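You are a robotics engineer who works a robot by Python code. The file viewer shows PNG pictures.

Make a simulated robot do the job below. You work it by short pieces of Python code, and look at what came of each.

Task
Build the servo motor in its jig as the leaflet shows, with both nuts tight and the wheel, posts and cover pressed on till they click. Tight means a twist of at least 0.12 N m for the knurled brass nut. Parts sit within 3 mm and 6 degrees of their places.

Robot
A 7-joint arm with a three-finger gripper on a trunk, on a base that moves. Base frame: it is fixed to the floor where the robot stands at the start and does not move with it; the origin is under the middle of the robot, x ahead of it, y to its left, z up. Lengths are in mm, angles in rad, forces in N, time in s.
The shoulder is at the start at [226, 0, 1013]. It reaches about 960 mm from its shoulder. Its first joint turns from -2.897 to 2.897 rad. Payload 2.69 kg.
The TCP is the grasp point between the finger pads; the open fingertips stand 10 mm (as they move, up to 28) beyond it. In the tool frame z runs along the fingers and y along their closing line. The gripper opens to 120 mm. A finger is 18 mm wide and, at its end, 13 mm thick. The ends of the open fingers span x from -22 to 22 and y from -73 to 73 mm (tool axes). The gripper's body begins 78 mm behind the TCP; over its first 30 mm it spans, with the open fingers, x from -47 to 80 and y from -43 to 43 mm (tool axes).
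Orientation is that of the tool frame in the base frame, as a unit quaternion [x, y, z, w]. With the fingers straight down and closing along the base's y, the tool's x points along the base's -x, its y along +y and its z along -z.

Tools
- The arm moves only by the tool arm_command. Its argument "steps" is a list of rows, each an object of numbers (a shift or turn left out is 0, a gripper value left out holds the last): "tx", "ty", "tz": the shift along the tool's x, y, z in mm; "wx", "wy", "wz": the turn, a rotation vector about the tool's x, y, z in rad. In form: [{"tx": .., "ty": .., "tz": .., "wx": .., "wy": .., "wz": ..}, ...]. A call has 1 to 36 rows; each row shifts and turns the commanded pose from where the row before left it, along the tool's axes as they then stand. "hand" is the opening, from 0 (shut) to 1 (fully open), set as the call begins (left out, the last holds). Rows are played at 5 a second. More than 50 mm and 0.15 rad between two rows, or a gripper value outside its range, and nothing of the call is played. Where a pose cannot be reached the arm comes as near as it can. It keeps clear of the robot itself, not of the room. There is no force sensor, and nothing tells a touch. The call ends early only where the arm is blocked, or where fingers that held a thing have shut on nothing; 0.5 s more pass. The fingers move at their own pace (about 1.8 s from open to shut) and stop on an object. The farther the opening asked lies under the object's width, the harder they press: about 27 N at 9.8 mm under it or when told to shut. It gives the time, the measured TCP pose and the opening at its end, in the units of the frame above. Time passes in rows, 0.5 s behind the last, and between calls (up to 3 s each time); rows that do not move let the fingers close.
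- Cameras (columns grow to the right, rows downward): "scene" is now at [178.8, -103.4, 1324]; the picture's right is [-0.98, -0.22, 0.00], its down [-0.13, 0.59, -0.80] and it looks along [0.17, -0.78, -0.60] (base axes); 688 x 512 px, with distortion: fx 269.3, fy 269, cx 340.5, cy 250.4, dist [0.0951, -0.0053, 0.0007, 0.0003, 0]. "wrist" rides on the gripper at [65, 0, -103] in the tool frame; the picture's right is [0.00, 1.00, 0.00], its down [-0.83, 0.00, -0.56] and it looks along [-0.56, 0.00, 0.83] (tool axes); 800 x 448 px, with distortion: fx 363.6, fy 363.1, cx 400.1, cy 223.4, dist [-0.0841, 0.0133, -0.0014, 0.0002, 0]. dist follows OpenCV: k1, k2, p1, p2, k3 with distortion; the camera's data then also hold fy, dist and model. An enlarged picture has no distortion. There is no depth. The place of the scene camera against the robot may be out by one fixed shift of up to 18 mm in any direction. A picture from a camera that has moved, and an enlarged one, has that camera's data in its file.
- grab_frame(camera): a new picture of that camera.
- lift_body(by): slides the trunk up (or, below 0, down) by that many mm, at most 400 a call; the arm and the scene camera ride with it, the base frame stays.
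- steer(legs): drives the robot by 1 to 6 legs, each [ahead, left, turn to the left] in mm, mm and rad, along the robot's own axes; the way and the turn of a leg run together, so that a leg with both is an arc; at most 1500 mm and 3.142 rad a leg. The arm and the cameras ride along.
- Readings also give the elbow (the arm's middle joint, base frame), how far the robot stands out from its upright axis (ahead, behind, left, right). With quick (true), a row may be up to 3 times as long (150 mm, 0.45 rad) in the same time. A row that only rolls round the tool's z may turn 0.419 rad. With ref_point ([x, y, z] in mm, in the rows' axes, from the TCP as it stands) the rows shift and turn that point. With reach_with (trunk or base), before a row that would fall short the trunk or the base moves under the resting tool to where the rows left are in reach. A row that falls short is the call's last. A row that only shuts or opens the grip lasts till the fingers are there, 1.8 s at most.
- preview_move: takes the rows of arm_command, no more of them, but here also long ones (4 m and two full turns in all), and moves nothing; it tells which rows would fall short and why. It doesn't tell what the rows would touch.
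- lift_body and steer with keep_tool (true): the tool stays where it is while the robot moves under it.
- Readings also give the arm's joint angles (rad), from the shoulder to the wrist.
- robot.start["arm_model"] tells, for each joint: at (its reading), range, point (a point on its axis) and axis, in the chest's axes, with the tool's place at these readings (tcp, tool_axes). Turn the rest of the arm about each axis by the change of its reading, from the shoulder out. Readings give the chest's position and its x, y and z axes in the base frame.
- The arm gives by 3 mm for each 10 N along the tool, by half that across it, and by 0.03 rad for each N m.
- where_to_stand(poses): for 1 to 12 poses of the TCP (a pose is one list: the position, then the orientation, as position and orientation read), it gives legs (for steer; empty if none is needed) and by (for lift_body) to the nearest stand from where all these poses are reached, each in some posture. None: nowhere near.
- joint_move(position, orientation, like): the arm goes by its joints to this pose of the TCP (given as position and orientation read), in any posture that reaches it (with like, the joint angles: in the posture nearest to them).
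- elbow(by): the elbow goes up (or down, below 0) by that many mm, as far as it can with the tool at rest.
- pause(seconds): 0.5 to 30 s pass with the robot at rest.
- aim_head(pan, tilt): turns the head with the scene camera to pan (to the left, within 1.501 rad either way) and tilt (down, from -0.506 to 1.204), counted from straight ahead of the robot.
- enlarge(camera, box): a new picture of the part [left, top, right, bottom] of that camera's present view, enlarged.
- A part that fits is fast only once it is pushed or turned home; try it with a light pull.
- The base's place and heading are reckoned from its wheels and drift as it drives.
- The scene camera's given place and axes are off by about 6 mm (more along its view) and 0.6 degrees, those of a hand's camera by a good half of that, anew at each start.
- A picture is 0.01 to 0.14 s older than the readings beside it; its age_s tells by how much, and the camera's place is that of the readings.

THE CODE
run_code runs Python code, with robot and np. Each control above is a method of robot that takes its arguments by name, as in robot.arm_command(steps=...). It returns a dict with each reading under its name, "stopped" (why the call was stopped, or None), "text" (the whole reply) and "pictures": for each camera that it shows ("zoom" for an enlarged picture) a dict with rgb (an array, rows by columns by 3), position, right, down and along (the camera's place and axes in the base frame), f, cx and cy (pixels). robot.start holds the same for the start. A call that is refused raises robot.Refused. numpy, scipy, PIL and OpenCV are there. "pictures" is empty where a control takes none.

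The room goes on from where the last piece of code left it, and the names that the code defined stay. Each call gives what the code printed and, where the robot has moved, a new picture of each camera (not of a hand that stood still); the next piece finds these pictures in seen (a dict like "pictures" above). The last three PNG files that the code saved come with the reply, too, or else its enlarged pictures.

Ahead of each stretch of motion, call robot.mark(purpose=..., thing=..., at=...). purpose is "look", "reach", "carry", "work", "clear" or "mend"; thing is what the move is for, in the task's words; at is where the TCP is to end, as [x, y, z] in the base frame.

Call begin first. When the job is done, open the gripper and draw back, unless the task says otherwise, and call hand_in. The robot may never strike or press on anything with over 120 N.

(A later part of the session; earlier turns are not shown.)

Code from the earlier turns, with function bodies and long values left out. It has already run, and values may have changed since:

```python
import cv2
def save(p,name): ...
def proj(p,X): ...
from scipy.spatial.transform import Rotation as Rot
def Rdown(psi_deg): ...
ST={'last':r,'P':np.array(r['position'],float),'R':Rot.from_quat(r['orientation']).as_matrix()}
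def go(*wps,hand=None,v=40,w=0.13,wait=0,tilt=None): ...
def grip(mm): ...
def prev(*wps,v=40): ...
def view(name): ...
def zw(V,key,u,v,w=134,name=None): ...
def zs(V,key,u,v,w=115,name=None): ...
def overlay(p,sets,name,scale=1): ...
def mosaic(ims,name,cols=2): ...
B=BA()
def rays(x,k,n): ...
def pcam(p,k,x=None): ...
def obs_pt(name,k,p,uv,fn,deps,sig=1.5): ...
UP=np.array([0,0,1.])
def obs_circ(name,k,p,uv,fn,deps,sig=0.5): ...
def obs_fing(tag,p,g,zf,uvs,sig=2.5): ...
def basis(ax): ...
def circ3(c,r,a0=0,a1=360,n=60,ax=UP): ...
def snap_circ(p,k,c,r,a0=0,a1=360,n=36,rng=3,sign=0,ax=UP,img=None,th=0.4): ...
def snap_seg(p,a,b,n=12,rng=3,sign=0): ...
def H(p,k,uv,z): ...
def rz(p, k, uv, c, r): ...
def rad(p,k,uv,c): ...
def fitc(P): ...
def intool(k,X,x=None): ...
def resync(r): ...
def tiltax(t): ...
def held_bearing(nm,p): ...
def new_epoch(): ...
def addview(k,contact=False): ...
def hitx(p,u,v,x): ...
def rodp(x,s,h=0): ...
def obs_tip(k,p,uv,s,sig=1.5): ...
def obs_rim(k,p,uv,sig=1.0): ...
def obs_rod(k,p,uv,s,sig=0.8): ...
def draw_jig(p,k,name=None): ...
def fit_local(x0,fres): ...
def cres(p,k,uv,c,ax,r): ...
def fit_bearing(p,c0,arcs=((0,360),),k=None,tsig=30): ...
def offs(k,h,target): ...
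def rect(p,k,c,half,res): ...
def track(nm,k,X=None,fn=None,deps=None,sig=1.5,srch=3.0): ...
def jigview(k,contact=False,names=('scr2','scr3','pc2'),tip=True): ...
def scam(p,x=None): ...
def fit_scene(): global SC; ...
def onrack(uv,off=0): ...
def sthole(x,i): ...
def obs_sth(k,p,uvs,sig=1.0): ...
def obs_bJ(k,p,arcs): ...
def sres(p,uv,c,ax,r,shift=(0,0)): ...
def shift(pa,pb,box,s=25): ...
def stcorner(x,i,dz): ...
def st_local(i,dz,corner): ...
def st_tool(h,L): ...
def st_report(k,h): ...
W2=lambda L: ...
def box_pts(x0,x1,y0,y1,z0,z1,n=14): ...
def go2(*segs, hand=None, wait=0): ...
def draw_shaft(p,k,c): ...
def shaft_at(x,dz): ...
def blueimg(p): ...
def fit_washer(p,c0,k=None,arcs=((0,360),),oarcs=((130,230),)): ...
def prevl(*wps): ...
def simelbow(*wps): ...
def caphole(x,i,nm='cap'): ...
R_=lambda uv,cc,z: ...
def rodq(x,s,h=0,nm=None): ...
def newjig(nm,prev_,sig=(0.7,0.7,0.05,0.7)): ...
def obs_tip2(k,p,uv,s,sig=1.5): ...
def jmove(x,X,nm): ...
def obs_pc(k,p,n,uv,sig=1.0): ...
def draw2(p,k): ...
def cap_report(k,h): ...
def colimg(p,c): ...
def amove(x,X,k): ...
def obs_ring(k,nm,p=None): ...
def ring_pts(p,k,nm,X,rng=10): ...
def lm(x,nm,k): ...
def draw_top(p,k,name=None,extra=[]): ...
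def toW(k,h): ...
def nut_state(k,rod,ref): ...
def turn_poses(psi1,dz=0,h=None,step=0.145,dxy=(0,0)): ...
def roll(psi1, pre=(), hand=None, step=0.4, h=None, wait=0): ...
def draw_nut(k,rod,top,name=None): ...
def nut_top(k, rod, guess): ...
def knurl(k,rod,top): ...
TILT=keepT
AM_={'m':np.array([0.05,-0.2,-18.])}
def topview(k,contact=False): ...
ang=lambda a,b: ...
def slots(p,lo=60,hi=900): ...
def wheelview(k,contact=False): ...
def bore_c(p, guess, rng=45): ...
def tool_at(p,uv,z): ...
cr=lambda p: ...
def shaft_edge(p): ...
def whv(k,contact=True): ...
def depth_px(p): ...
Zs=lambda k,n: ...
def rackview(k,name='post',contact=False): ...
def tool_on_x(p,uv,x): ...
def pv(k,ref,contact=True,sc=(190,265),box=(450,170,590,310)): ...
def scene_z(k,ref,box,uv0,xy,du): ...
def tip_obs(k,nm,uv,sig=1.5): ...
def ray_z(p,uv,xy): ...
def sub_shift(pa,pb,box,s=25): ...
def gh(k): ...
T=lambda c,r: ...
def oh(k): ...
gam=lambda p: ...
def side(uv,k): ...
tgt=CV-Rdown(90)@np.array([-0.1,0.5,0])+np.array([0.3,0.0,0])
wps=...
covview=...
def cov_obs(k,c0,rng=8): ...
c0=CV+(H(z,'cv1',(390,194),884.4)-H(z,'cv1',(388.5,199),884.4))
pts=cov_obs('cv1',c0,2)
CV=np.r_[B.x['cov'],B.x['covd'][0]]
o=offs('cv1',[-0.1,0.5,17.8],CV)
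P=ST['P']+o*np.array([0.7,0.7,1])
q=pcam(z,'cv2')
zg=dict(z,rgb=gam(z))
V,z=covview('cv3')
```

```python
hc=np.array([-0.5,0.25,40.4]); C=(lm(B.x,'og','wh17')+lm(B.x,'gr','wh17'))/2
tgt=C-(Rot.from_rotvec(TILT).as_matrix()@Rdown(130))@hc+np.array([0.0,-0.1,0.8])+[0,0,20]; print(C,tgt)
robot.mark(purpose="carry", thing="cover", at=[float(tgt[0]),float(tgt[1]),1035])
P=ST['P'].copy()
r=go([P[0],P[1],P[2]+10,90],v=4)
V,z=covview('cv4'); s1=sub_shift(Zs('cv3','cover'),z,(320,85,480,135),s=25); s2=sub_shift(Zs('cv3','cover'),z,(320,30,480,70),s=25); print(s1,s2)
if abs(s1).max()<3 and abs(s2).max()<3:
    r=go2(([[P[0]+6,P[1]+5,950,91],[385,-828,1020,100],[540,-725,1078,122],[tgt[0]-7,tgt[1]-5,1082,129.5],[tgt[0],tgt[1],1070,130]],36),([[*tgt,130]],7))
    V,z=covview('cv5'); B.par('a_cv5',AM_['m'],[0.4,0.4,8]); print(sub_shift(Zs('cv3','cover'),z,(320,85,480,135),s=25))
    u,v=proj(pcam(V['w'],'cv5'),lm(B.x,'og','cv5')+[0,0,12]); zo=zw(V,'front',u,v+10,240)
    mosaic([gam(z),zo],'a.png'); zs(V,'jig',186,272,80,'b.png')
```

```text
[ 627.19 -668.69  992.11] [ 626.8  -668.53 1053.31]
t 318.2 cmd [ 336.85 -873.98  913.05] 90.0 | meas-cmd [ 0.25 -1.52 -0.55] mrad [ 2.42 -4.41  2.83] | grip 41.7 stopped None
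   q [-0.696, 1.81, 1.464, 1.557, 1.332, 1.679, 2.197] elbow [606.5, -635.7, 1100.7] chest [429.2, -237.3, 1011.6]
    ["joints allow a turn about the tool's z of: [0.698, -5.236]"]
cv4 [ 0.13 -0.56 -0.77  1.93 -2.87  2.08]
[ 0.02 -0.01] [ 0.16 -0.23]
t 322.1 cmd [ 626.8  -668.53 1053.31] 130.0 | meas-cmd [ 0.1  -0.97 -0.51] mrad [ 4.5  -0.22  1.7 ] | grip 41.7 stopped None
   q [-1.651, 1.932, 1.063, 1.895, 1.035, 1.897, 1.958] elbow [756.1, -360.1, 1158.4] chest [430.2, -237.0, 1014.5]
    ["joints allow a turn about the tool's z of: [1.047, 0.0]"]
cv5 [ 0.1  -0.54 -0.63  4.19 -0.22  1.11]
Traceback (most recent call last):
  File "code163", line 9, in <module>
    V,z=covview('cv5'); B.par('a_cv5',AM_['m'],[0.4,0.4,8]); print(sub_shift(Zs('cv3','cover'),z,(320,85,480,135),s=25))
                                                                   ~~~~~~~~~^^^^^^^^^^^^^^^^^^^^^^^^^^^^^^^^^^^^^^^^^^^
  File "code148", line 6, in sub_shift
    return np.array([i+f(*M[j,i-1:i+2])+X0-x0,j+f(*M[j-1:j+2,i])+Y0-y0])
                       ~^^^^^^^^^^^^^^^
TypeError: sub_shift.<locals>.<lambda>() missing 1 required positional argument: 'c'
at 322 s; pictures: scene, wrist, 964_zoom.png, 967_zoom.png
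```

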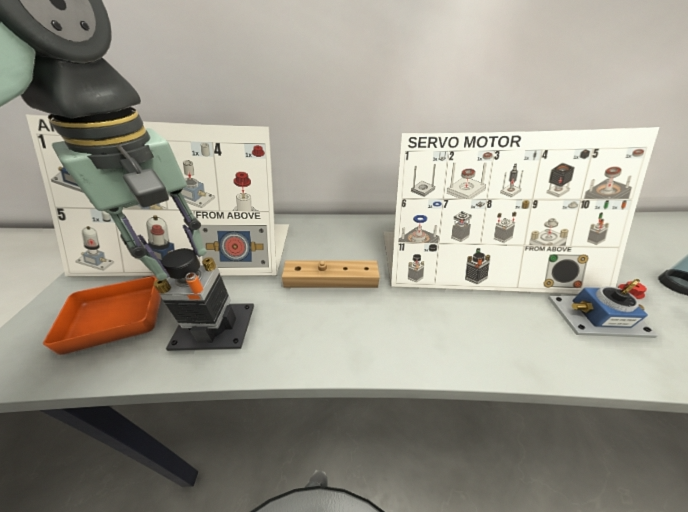

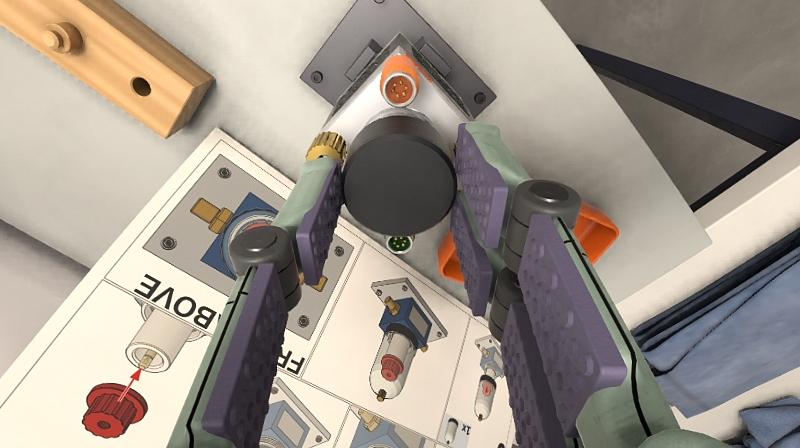

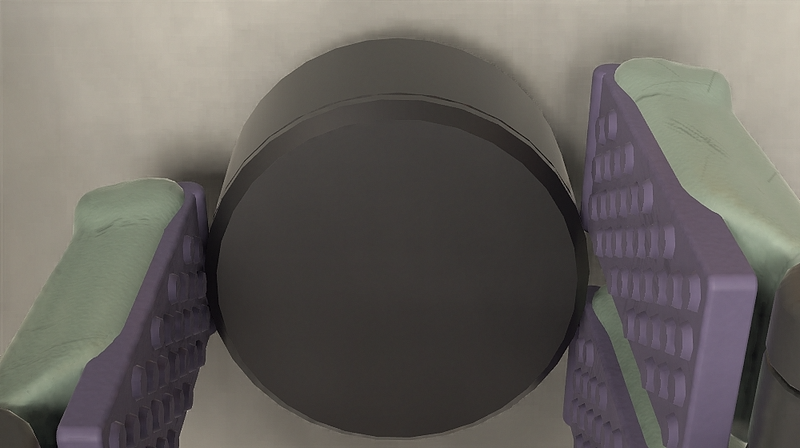

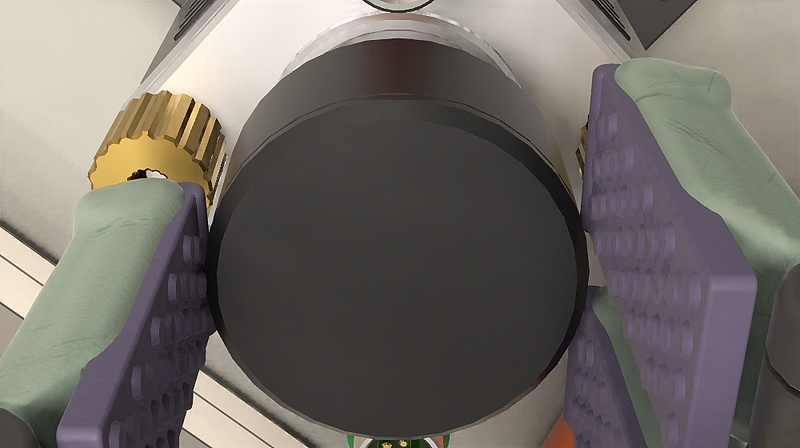

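```python
k='cv5'; zf=zw(V,'front',400,92,160); zg_=zw(V,'gtop',400,240,134); zj=zs(V,'jig',186,272,80,'b.png')
def draw_cv(p,k):
    q=pcam(p,k); og,gr=lm(B.x,'og',k),lm(B.x,'gr',k); C=(og+gr)/2
    return overlay(p,[proj(q,circ3(og+[0,0,30.6],5.9,n=90)),proj(q,circ3(gr+[0,0,30.6],5.9,n=90)),proj(q,circ3(C,18.3,n=200)),proj(q,circ3(og+[0,0,0.7],6.9,n=90)),proj(q,toW(k,circ3(hc-[0,0,0.3],20.8,n=200))),proj(q,circ3(C+[0,0,3.1],16.3,n=200))],None,2)
mosaic([draw_cv(zf,k),draw_cv(zg_,k)[250:700]],'a.png',1)
```

```text
at 322 s; pictures: b.png, a.png
```

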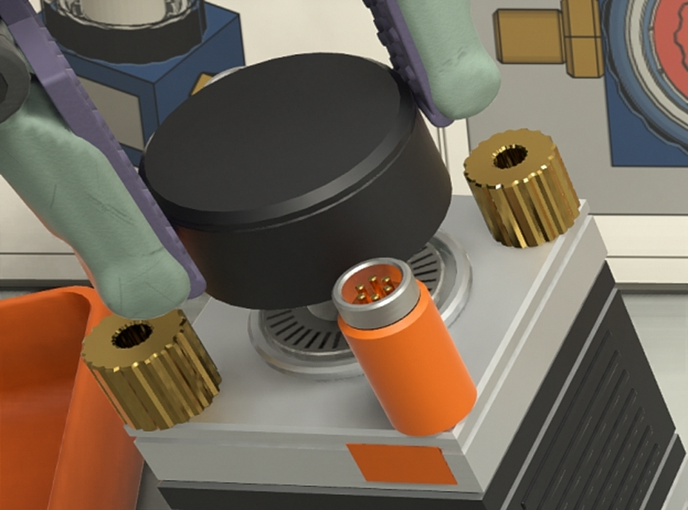

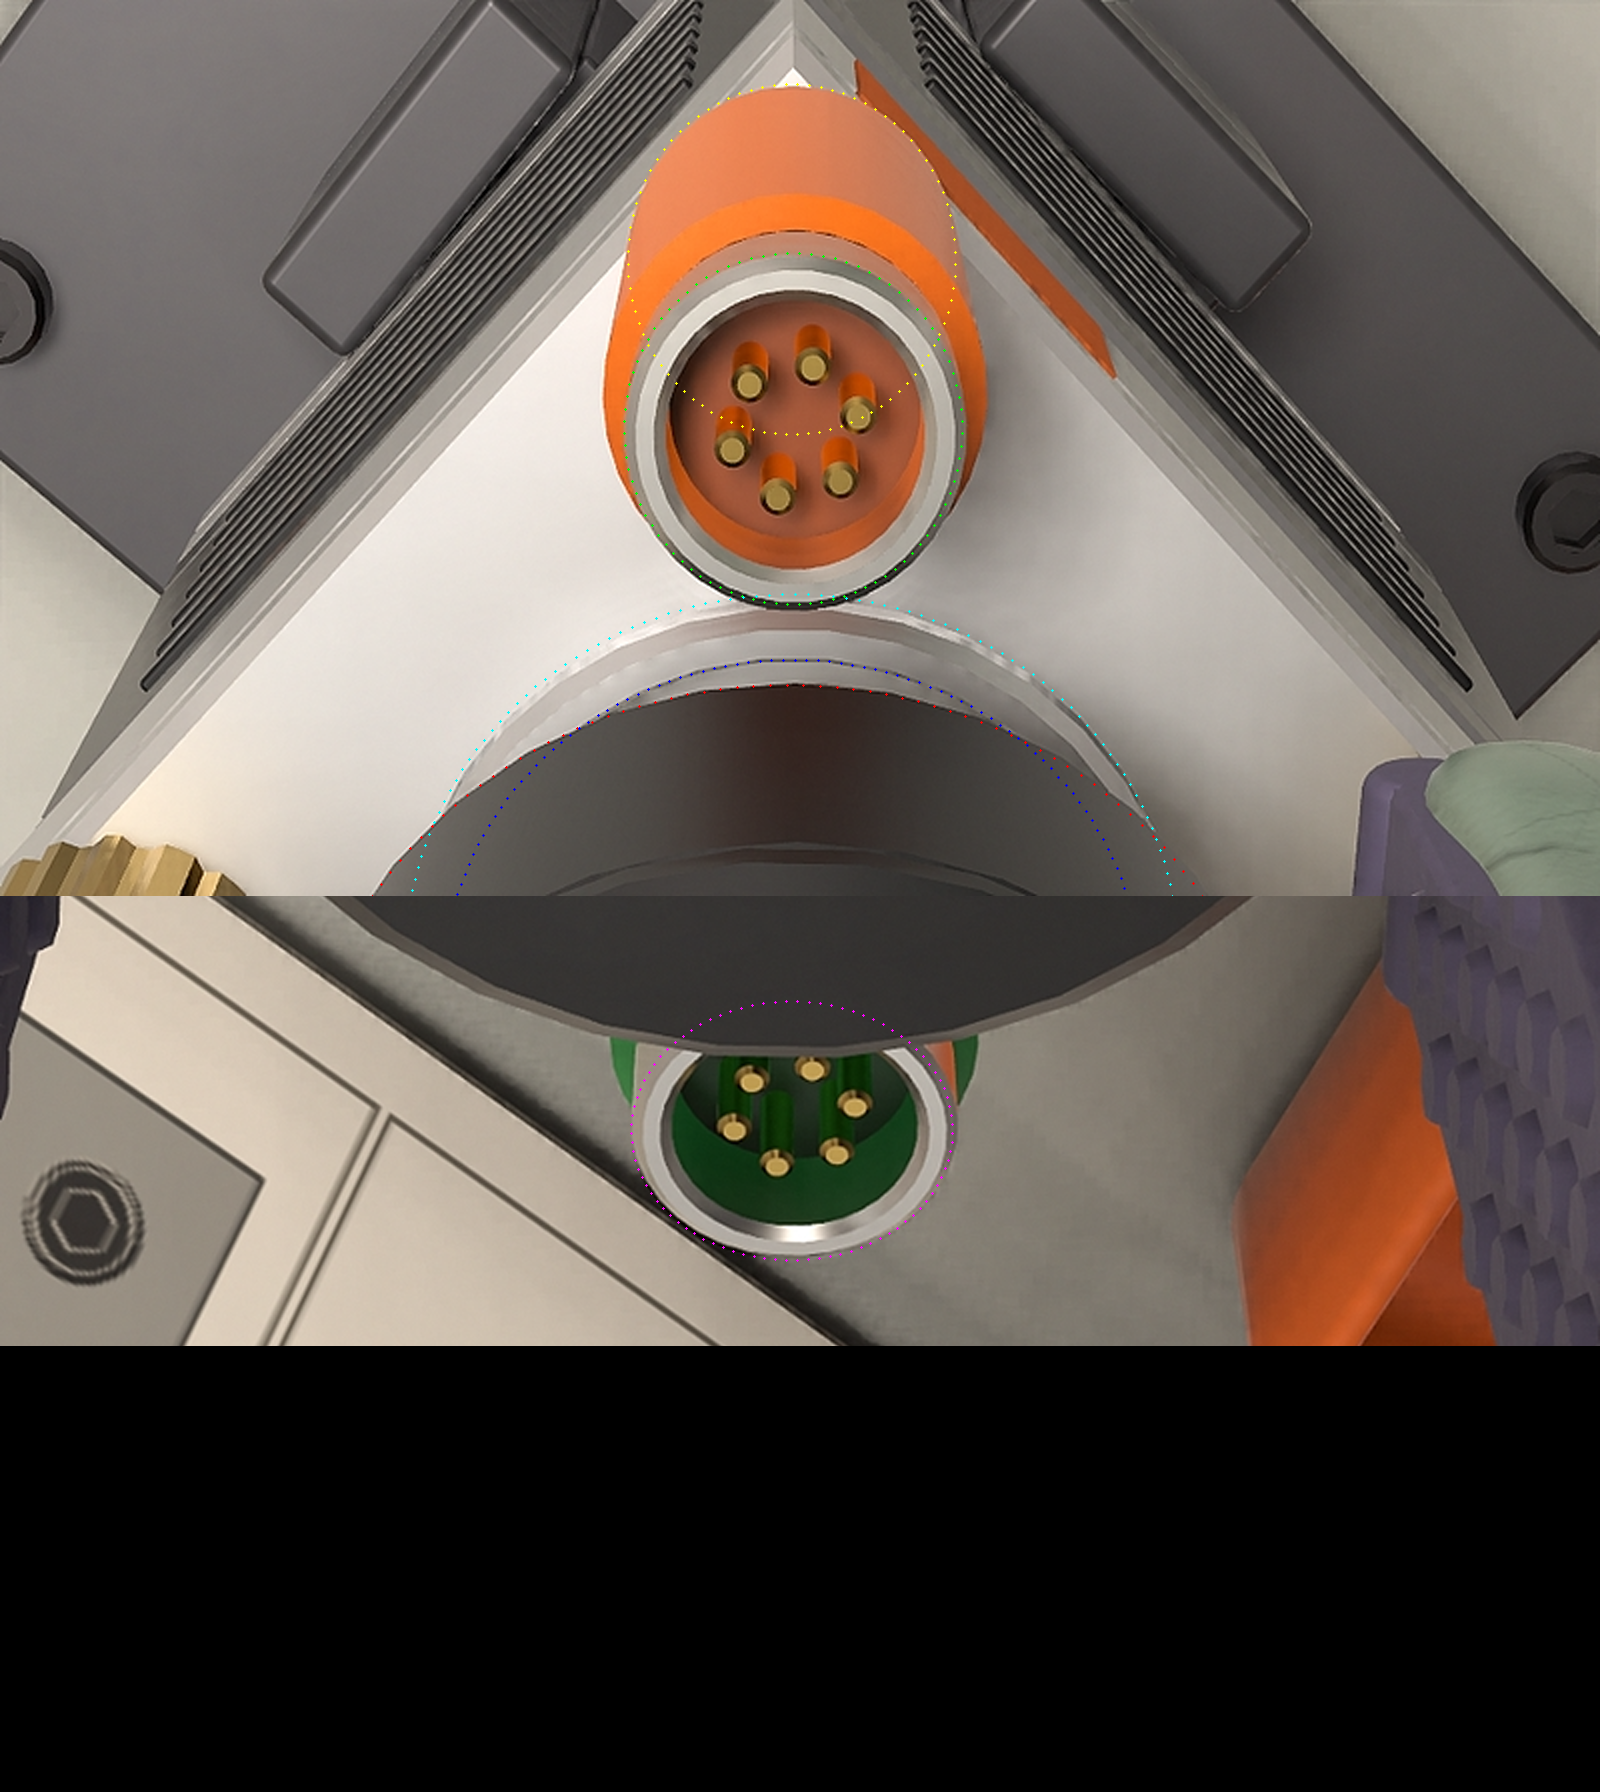

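```python
C=(lm(B.x,'og',k)+lm(B.x,'gr',k))/2; o=offs(k,hc,C); print(o,intool(k,C))
P=ST['P']+np.array([o[0]*0.7,o[1]*0.7,0]); P[2]=1037.0
r=go([P[0],P[1],1046,130],[*P,130],v=4)
def cvv(k,contact=False):
    V,z=covview(k,contact); B.par('a_'+k,AM_['m'],[0.15,0.15,3]); q=pcam(V['w'],k)
    u,v=proj(q,lm(B.x,'gr',k)+[0,0,30]); zf=zw(V,'front',400,100,160); zg=zw(V,'gtop',400,v,134); zj=zs(V,'jig',186,272,80)
    for it in range(2):
        for nm,p,ref,box,uv in (('og',zf,'front',(345,170,450,270),(397.3,215.8)),('gr',zg,'gtop',(350,205,445,270),(397.0,240.0))):
            p0=Zs('cv5',ref); X=lm(B.x,nm,k)+[0,0,30.6]; sc=np.linalg.norm(pcam(p0,'cv5')['position']-X)/np.linalg.norm(pcam(p,k)['position']-X)
            T=cv2.resize(p0['rgb'][box[1]:box[3],box[0]:box[2]],None,fx=sc,fy=sc); M=cv2.matchTemplate(p['rgb'],T,cv2.TM_CCOEFF_NORMED); _,mx,_,loc=cv2.minMaxLoc(M)
            c0=np.array([(box[0]+box[2]-1)/2,(box[1]+box[3]-1)/2]); c=np.array(loc)+(np.array(T.shape[1::-1])-1)/2
            off=H(p0,'cv5',c0,1021.6)-lm(B.x,nm,'cv5')
            obs_pt(nm+'pins@'+k,k,p,c,lambda x,nm=nm,off=off:lm(x,nm,k)+off,['a_'+k],1.5)
            if it: print(nm,round(mx,2),end=' ')
        B.solve(['p_'+k,'a_'+k])
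    C=(lm(B.x,'og',k)+lm(B.x,'gr',k))/2; print('p',B.x['p_'+k],'a',B.x['a_'+k],'cap centre in tool',intool(k,C),'offs',offs(k,hc,C))
    save(draw_cv(zf,k),'a.png'); mosaic([gam(z),zj],'b.png'); return V,z,zj
V,z,zj=cvv('cv6')
```

```text
[ -0.08   0.44 -20.17] [-0.19  0.47 60.57]
t 323.7 cmd [ 626.74 -668.22 1037.  ] 130.0 | meas-cmd [-0.14 -0.28 -0.1 ] mrad [ 4.5  -0.22  1.7 ] | grip 41.7 stopped None
   q [-1.658, 1.908, 1.08, 1.932, 1.056, 1.874, 1.948] elbow [760.9, -356.4, 1150.0] chest [430.2, -237.0, 1014.5]
    ["joints allow a turn about the tool's z of: [1.047, -0.175]"]
cv6 [-0.47 -0.21 -0.55  4.07 -0.88  1.74]
og 0.85 gr 0.86 p [-0.57 -0.22 -0.5   4.03 -0.88  1.65] a [  0.23  -0.53 -48.11] cap centre in tool [-1.06  0.62 44.39] offs [ 0.63 -0.18 -3.99]
at 324 s; pictures: scene, wrist, a.png, b.png
```

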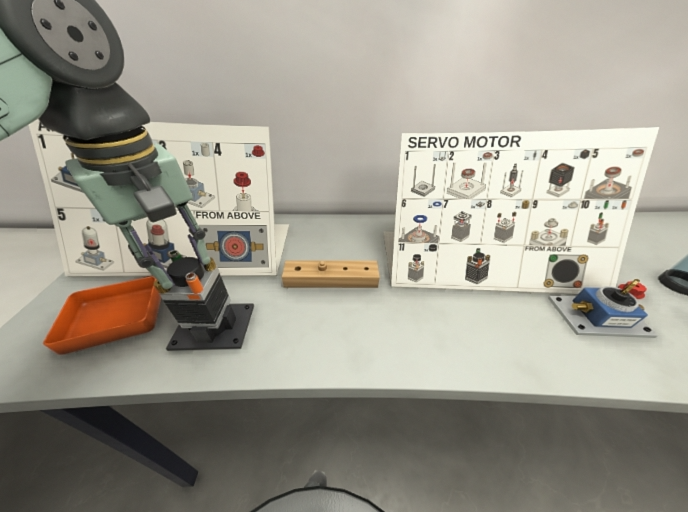

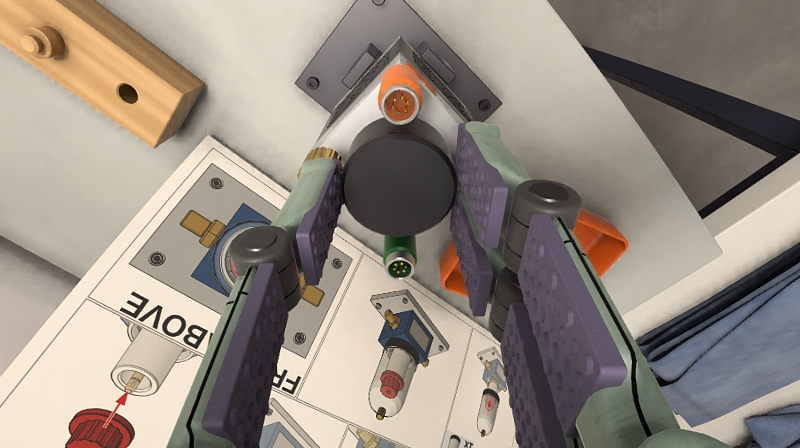

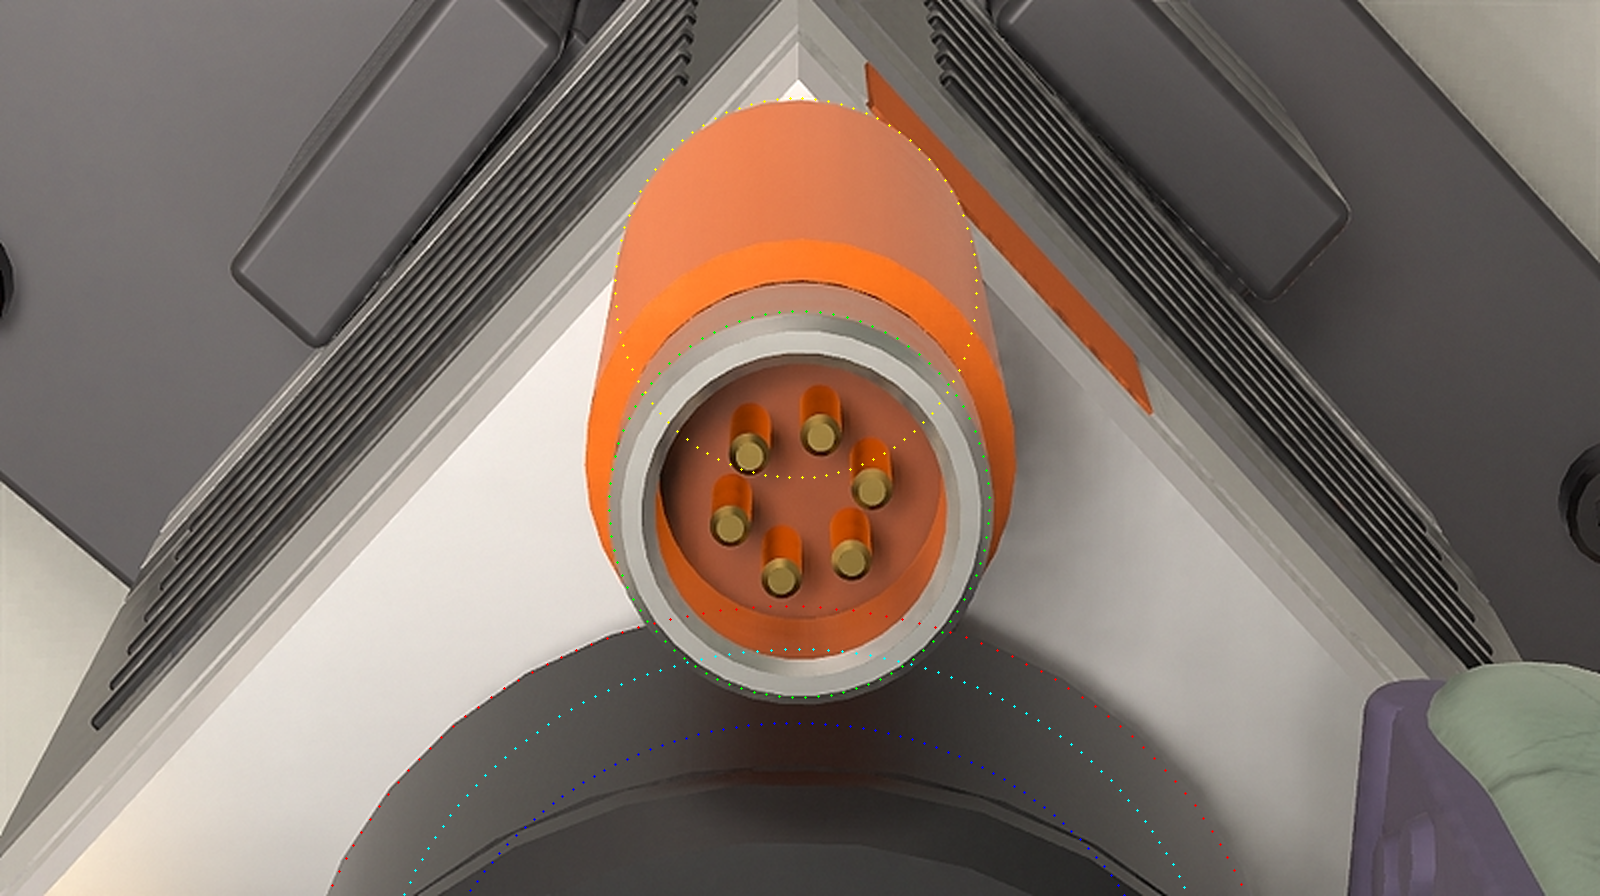

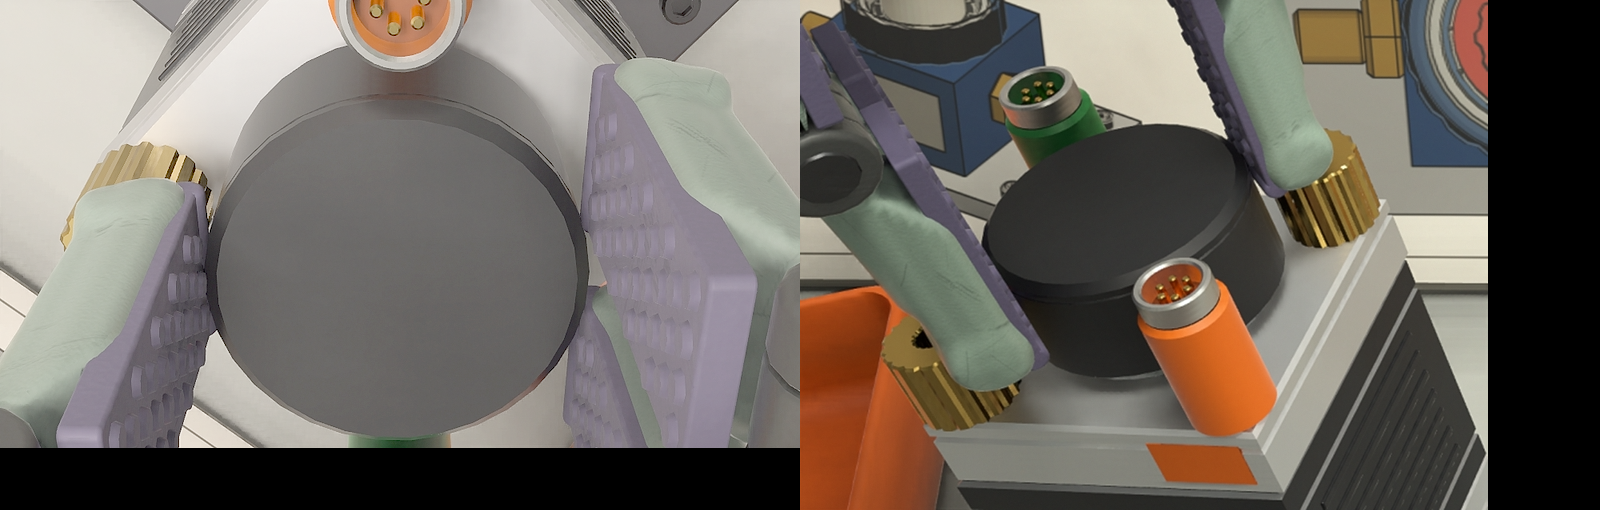

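```python
P=ST['P']+np.array([0.55,-0.15,0]); P[2]=1033.4
r=go([P[0],P[1],1036.4,130],[*P,130],v=1.2)
V,z,zj=cvv('cv7',True)
def edges(p):
    g=cv2.cvtColor(p['rgb'],cv2.COLOR_RGB2GRAY).astype(float); out=[]
    for u,v0,v1,sg in ((300,50,85,-1),(495,50,85,-1),(300,395,430,1),(490,395,430,1)):
        d=sg*np.gradient(g[:,u-1:u+2].mean(1)); i=v0+np.argmax(d[v0:v1]); a,b,c=d[i-1:i+2]; out.append(round(i+0.5*(a-c)/(a-2*b+c),1))
    return [float(a) for a in out]
print({k:edges(Zs(k,'cover')) for k in ('cv4','cv6','cv7')})
```

```text
t 324.9 cmd [ 627.29 -668.37 1033.4 ] 130.0 | meas-cmd [ 0.21 -0.43  1.5 ] mrad [ 4.5  -0.22  1.7 ] | grip 41.7 stopped None
   q [-1.66, 1.902, 1.084, 1.937, 1.061, 1.873, 1.95] elbow [759.2, -355.7, 1147.3] chest [430.1, -236.9, 1014.5]
    ["joints allow a turn about the tool's z of: [1.047, -0.175]"]
cv7 [-0.02 -0.48  1.53  3.82 -1.25  1.33]
og 0.85 gr 0.86 p [-0.29 -0.09  0.39  4.41 -0.78  1.24] a [  0.24  -0.56 -48.02] cap centre in tool [-0.54 -0.02 41.68] offs [-0.18 -0.21 -1.28]
{'cv4': [65.6, 62.8, 411.9, 413.4], 'cv6': [65.4, 67.0, 416.5, 417.9], 'cv7': [65.4, 67.1, 416.5, 417.8]}
at 325 s; pictures: scene, wrist, a.png, b.png
```

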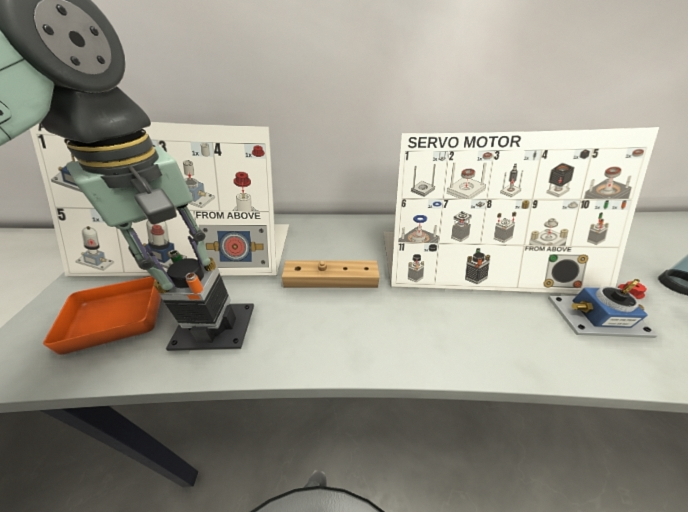

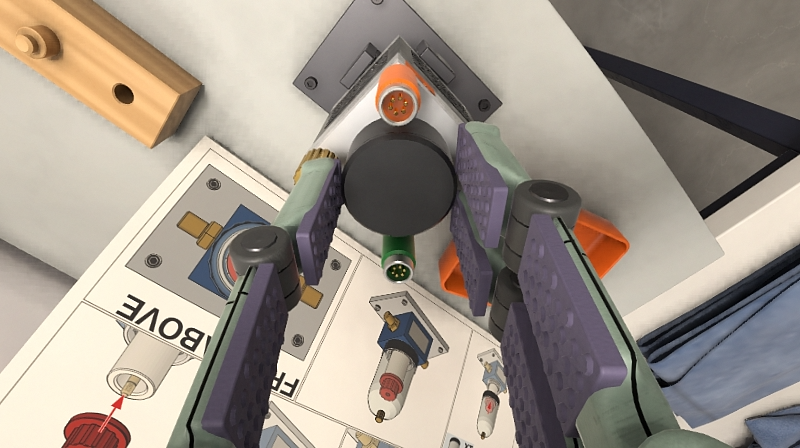

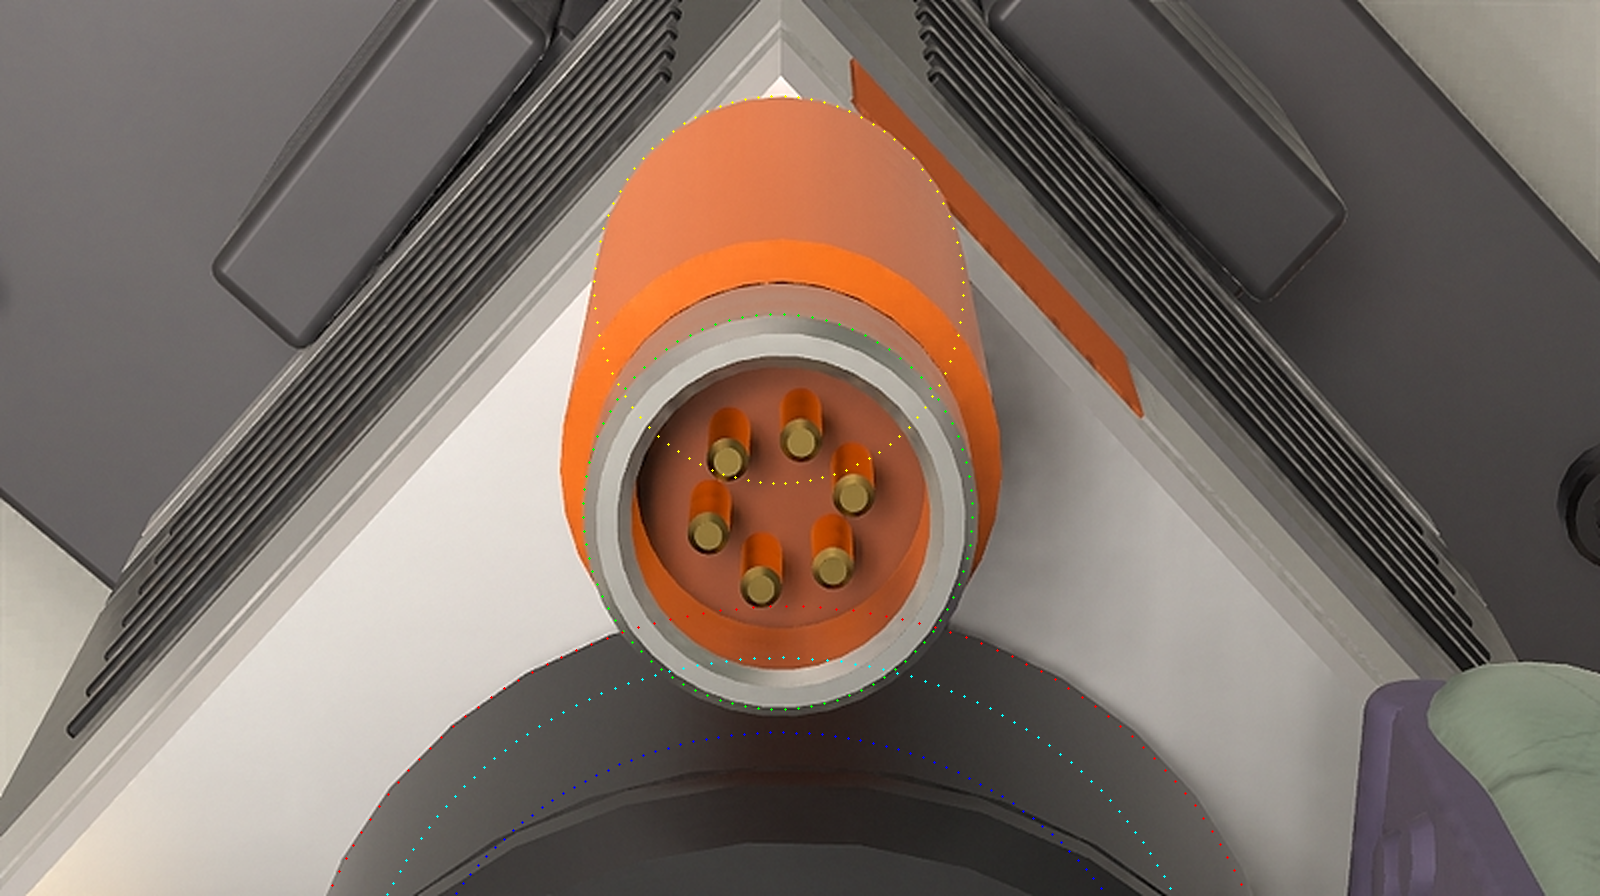

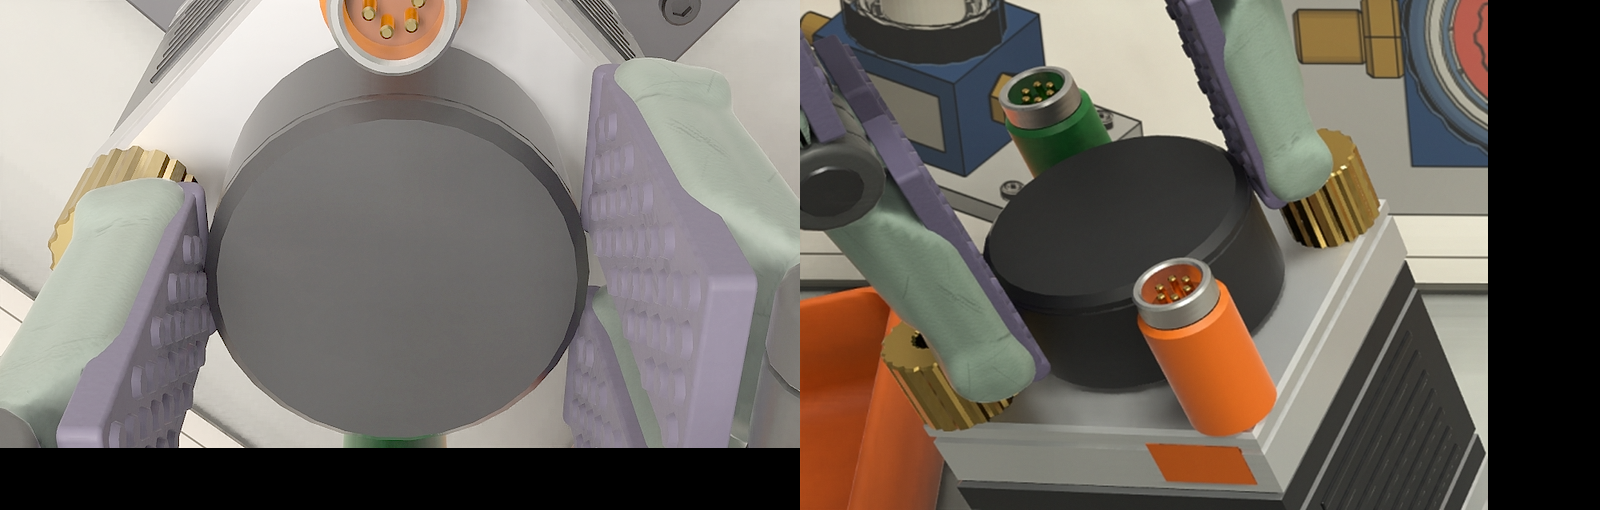

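```python
robot.mark(purpose="work", thing="cover", at=[float(P[0]),float(P[1]),1029])
r=grip(46)
V,z,zj=cvv('cv8',True); print(edges(z))
def ch(k,ref='cv7'):
    p0=Zs(ref,'s_jig'); p=Zs(k,'s_jig'); c=sub_shift(p0,p,(340,262,420,325),s=8)
    t=sub_shift(p0,p,(215,125,400,185),s=14)
    g=lambda p:cv2.cvtColor(p['rgb'],cv2.COLOR_RGB2GRAY).astype(float)
    def e(p,u,v0,v1,sg):
        d=sg*np.gradient(g(p)[:,u-4:u+5].mean(1)); i=v0+np.argmax(d[v0:v1]); a,b,cc=d[i-1:i+2]; return i+0.5*(a-cc)/(a-2*b+cc)
    print(k,'post',c,'top edge',round(e(p,365,115,160,-1)-e(p0,365,115,160,-1)-c[1],2),'foot edge',round(e(p,318,370,410,1)-e(p0,318,370,410,1)-c[1],2))
ch('cv6'); ch('cv8')
```

```text
t 325.5 cmd [ 627.29 -668.37 1033.4 ] 130.0 | meas-cmd [ 0.01 -0.33  1.3 ] mrad [ 1.85 -1.19  1.7 ] | grip 46.0 stopped None
   q [-1.66, 1.902, 1.084, 1.939, 1.063, 1.871, 1.948] elbow [759.2, -355.7, 1147.3] chest [430.1, -236.9, 1014.5]
    ["joints allow a turn about the tool's z of: [1.047, -0.175]"]
cv8 [-0.22 -0.43  1.35  1.88 -2.26  1.15]
og 0.84 gr 0.85 p [-0.54  0.01  0.26  2.46 -1.8   1.06] a [  0.24  -0.56 -48.04] cap centre in tool [-0.69  0.12 41.55] offs [ 0.02 -0.23 -1.15]
[67.1, 68.5, 418.1, 419.9]
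cv6 post [ 0.06 -0.04] top edge -11.42 foot edge -16.89
cv8 post [ 0.13 -0.02] top edge -0.17 foot edge -0.44
at 326 s; pictures: scene, wrist, a.png, b.png
```

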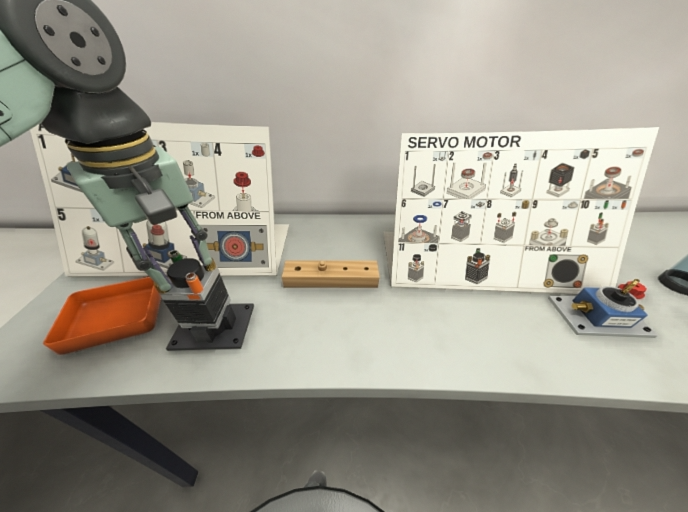

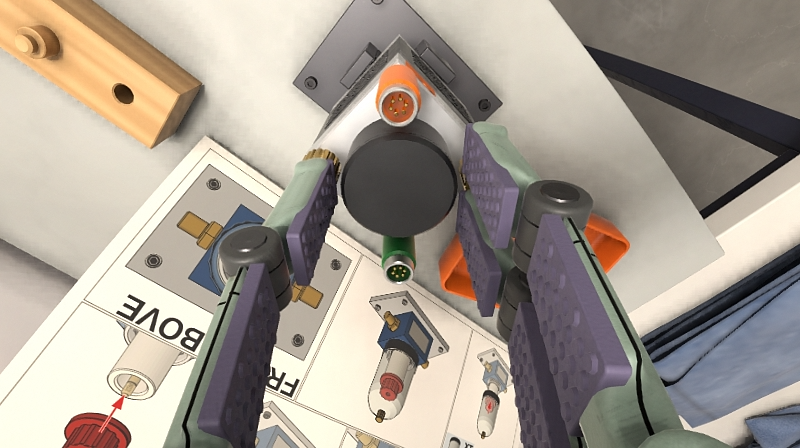

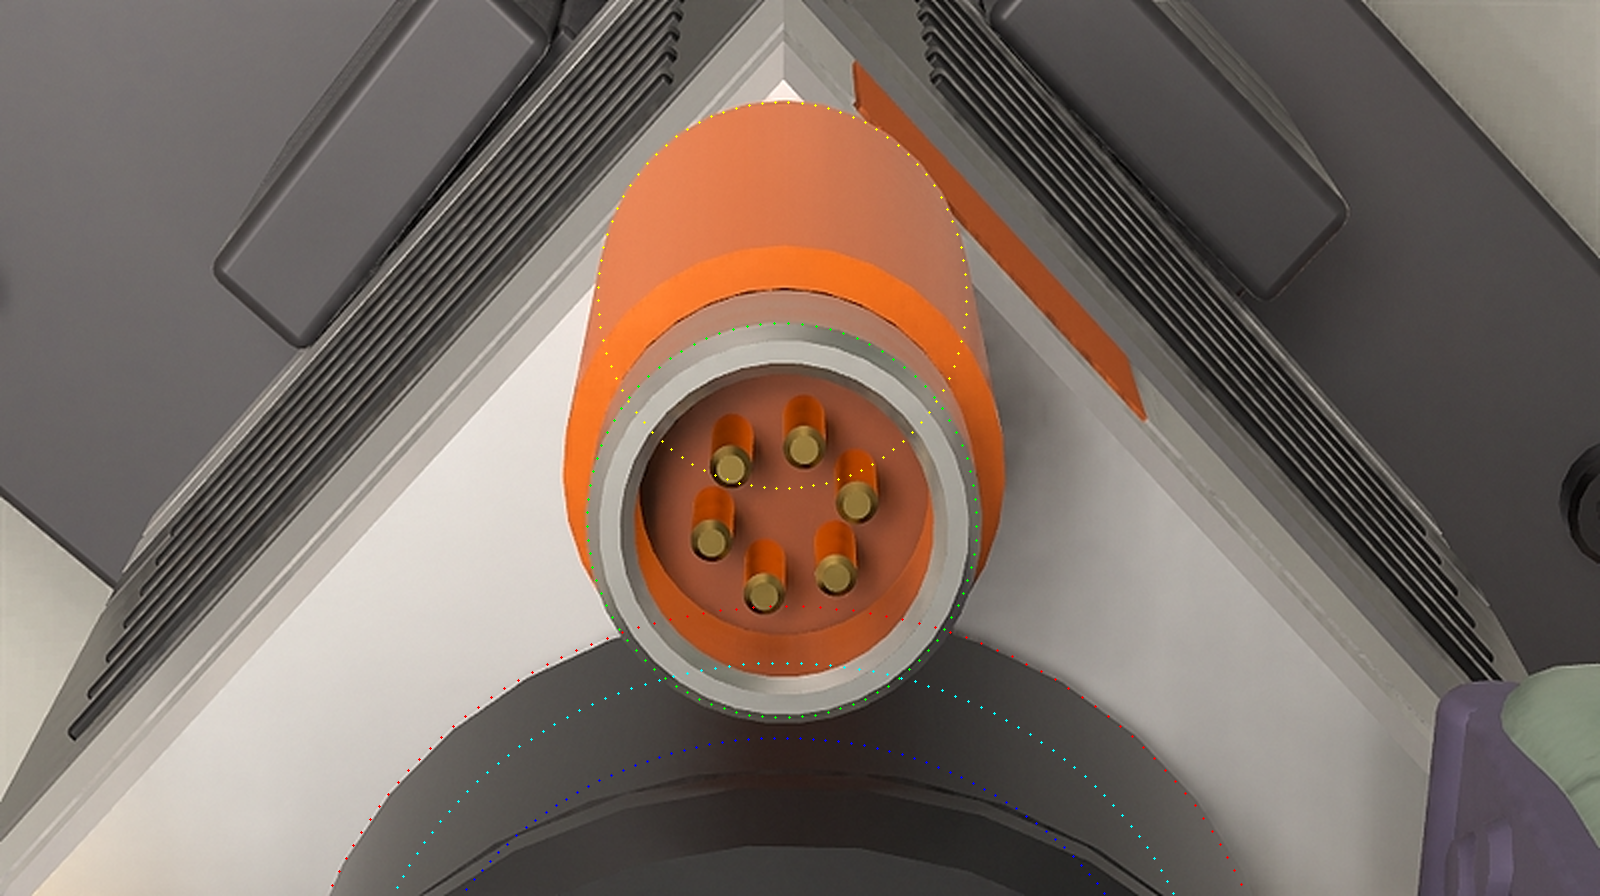

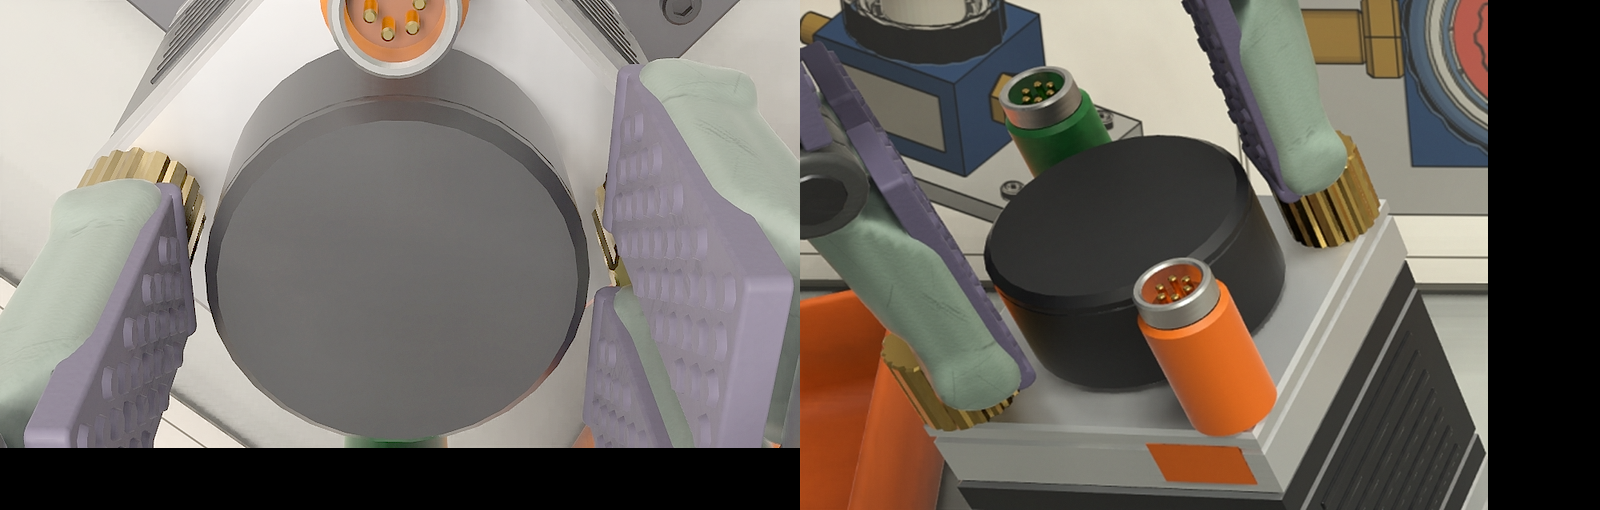

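```python
r=go([P[0],P[1],1036.2,130],v=3)
r=grip(33)
V,z,zj=cvv('cv9',True); print(edges(z)); ch('cv9')
r=go([P[0],P[1],1029.3,130],v=1.5)
V,z,zj=cvv('cv10',True); print(edges(z)); ch('cv10')
```

```text
t 326.2 cmd [ 627.29 -668.37 1036.2 ] 130.0 | meas-cmd [-0.49  0.37 -0.4 ] mrad [ 1.85 -1.19  1.7 ] | grip 46.0 stopped None
   q [-1.66, 1.904, 1.082, 1.936, 1.059, 1.874, 1.95] elbow [759.7, -354.5, 1147.7] chest [430.2, -237.0, 1014.5]
    ["joints allow a turn about the tool's z of: [1.047, -0.175]"]
t 326.9 cmd [ 627.29 -668.37 1036.2 ] 130.0 | meas-cmd [-0.49  0.37 -0.2 ] mrad [ 1.85 -1.19  1.7 ] | grip 41.5 stopped None
   q [-1.66, 1.904, 1.082, 1.934, 1.059, 1.874, 1.95] elbow [759.7, -354.5, 1147.7] chest [430.2, -237.0, 1014.5]
    ["joints allow a turn about the tool's z of: [1.047, -0.175]"]
cv9 [-0.5  -0.17 -0.02  1.95 -1.33  1.79]
og 0.86 gr 0.86 p [-0.41 -0.03 -0.66  2.28 -1.14  1.68] a [  0.21  -0.54 -47.85] cap centre in tool [-0.56  0.06 43.43] offs [-0.11 -0.16 -3.03]
[61.9, 63.4, 408.0, 409.5]
cv9 post [ 0.11 -0.03] top edge -0.13 foot edge -0.4
t 328.2 cmd [ 627.29 -668.37 1029.3 ] 130.0 | meas-cmd [-0.19  1.37  5.6 ] mrad [-3.47 -3.12  1.71] | grip 41.5 stopped None
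   q [-1.662, 1.901, 1.082, 1.941, 1.065, 1.869, 1.948] elbow [759.3, -356.6, 1143.1] chest [429.8, -236.6, 1014.7]
    ["joints allow a turn about the tool's z of: [1.047, -0.175]"]
cv10 [-0.04  1.2   5.09 -2.71 -3.46  2.01]
og 0.83 gr 0.84 p [-0.65  0.18  4.9  -2.97 -3.12  1.66] a [  0.26  -0.46 -47.91] cap centre in tool [-0.62  0.28 42.09] offs [ 0.1  -0.08 -1.69]
[61.4, 63.0, 407.7, 409.2]
cv10 post [-0.98  0.8 ] top edge 4.81 foot edge -1.15
at 328 s; pictures: scene, wrist, a.png, b.png
```

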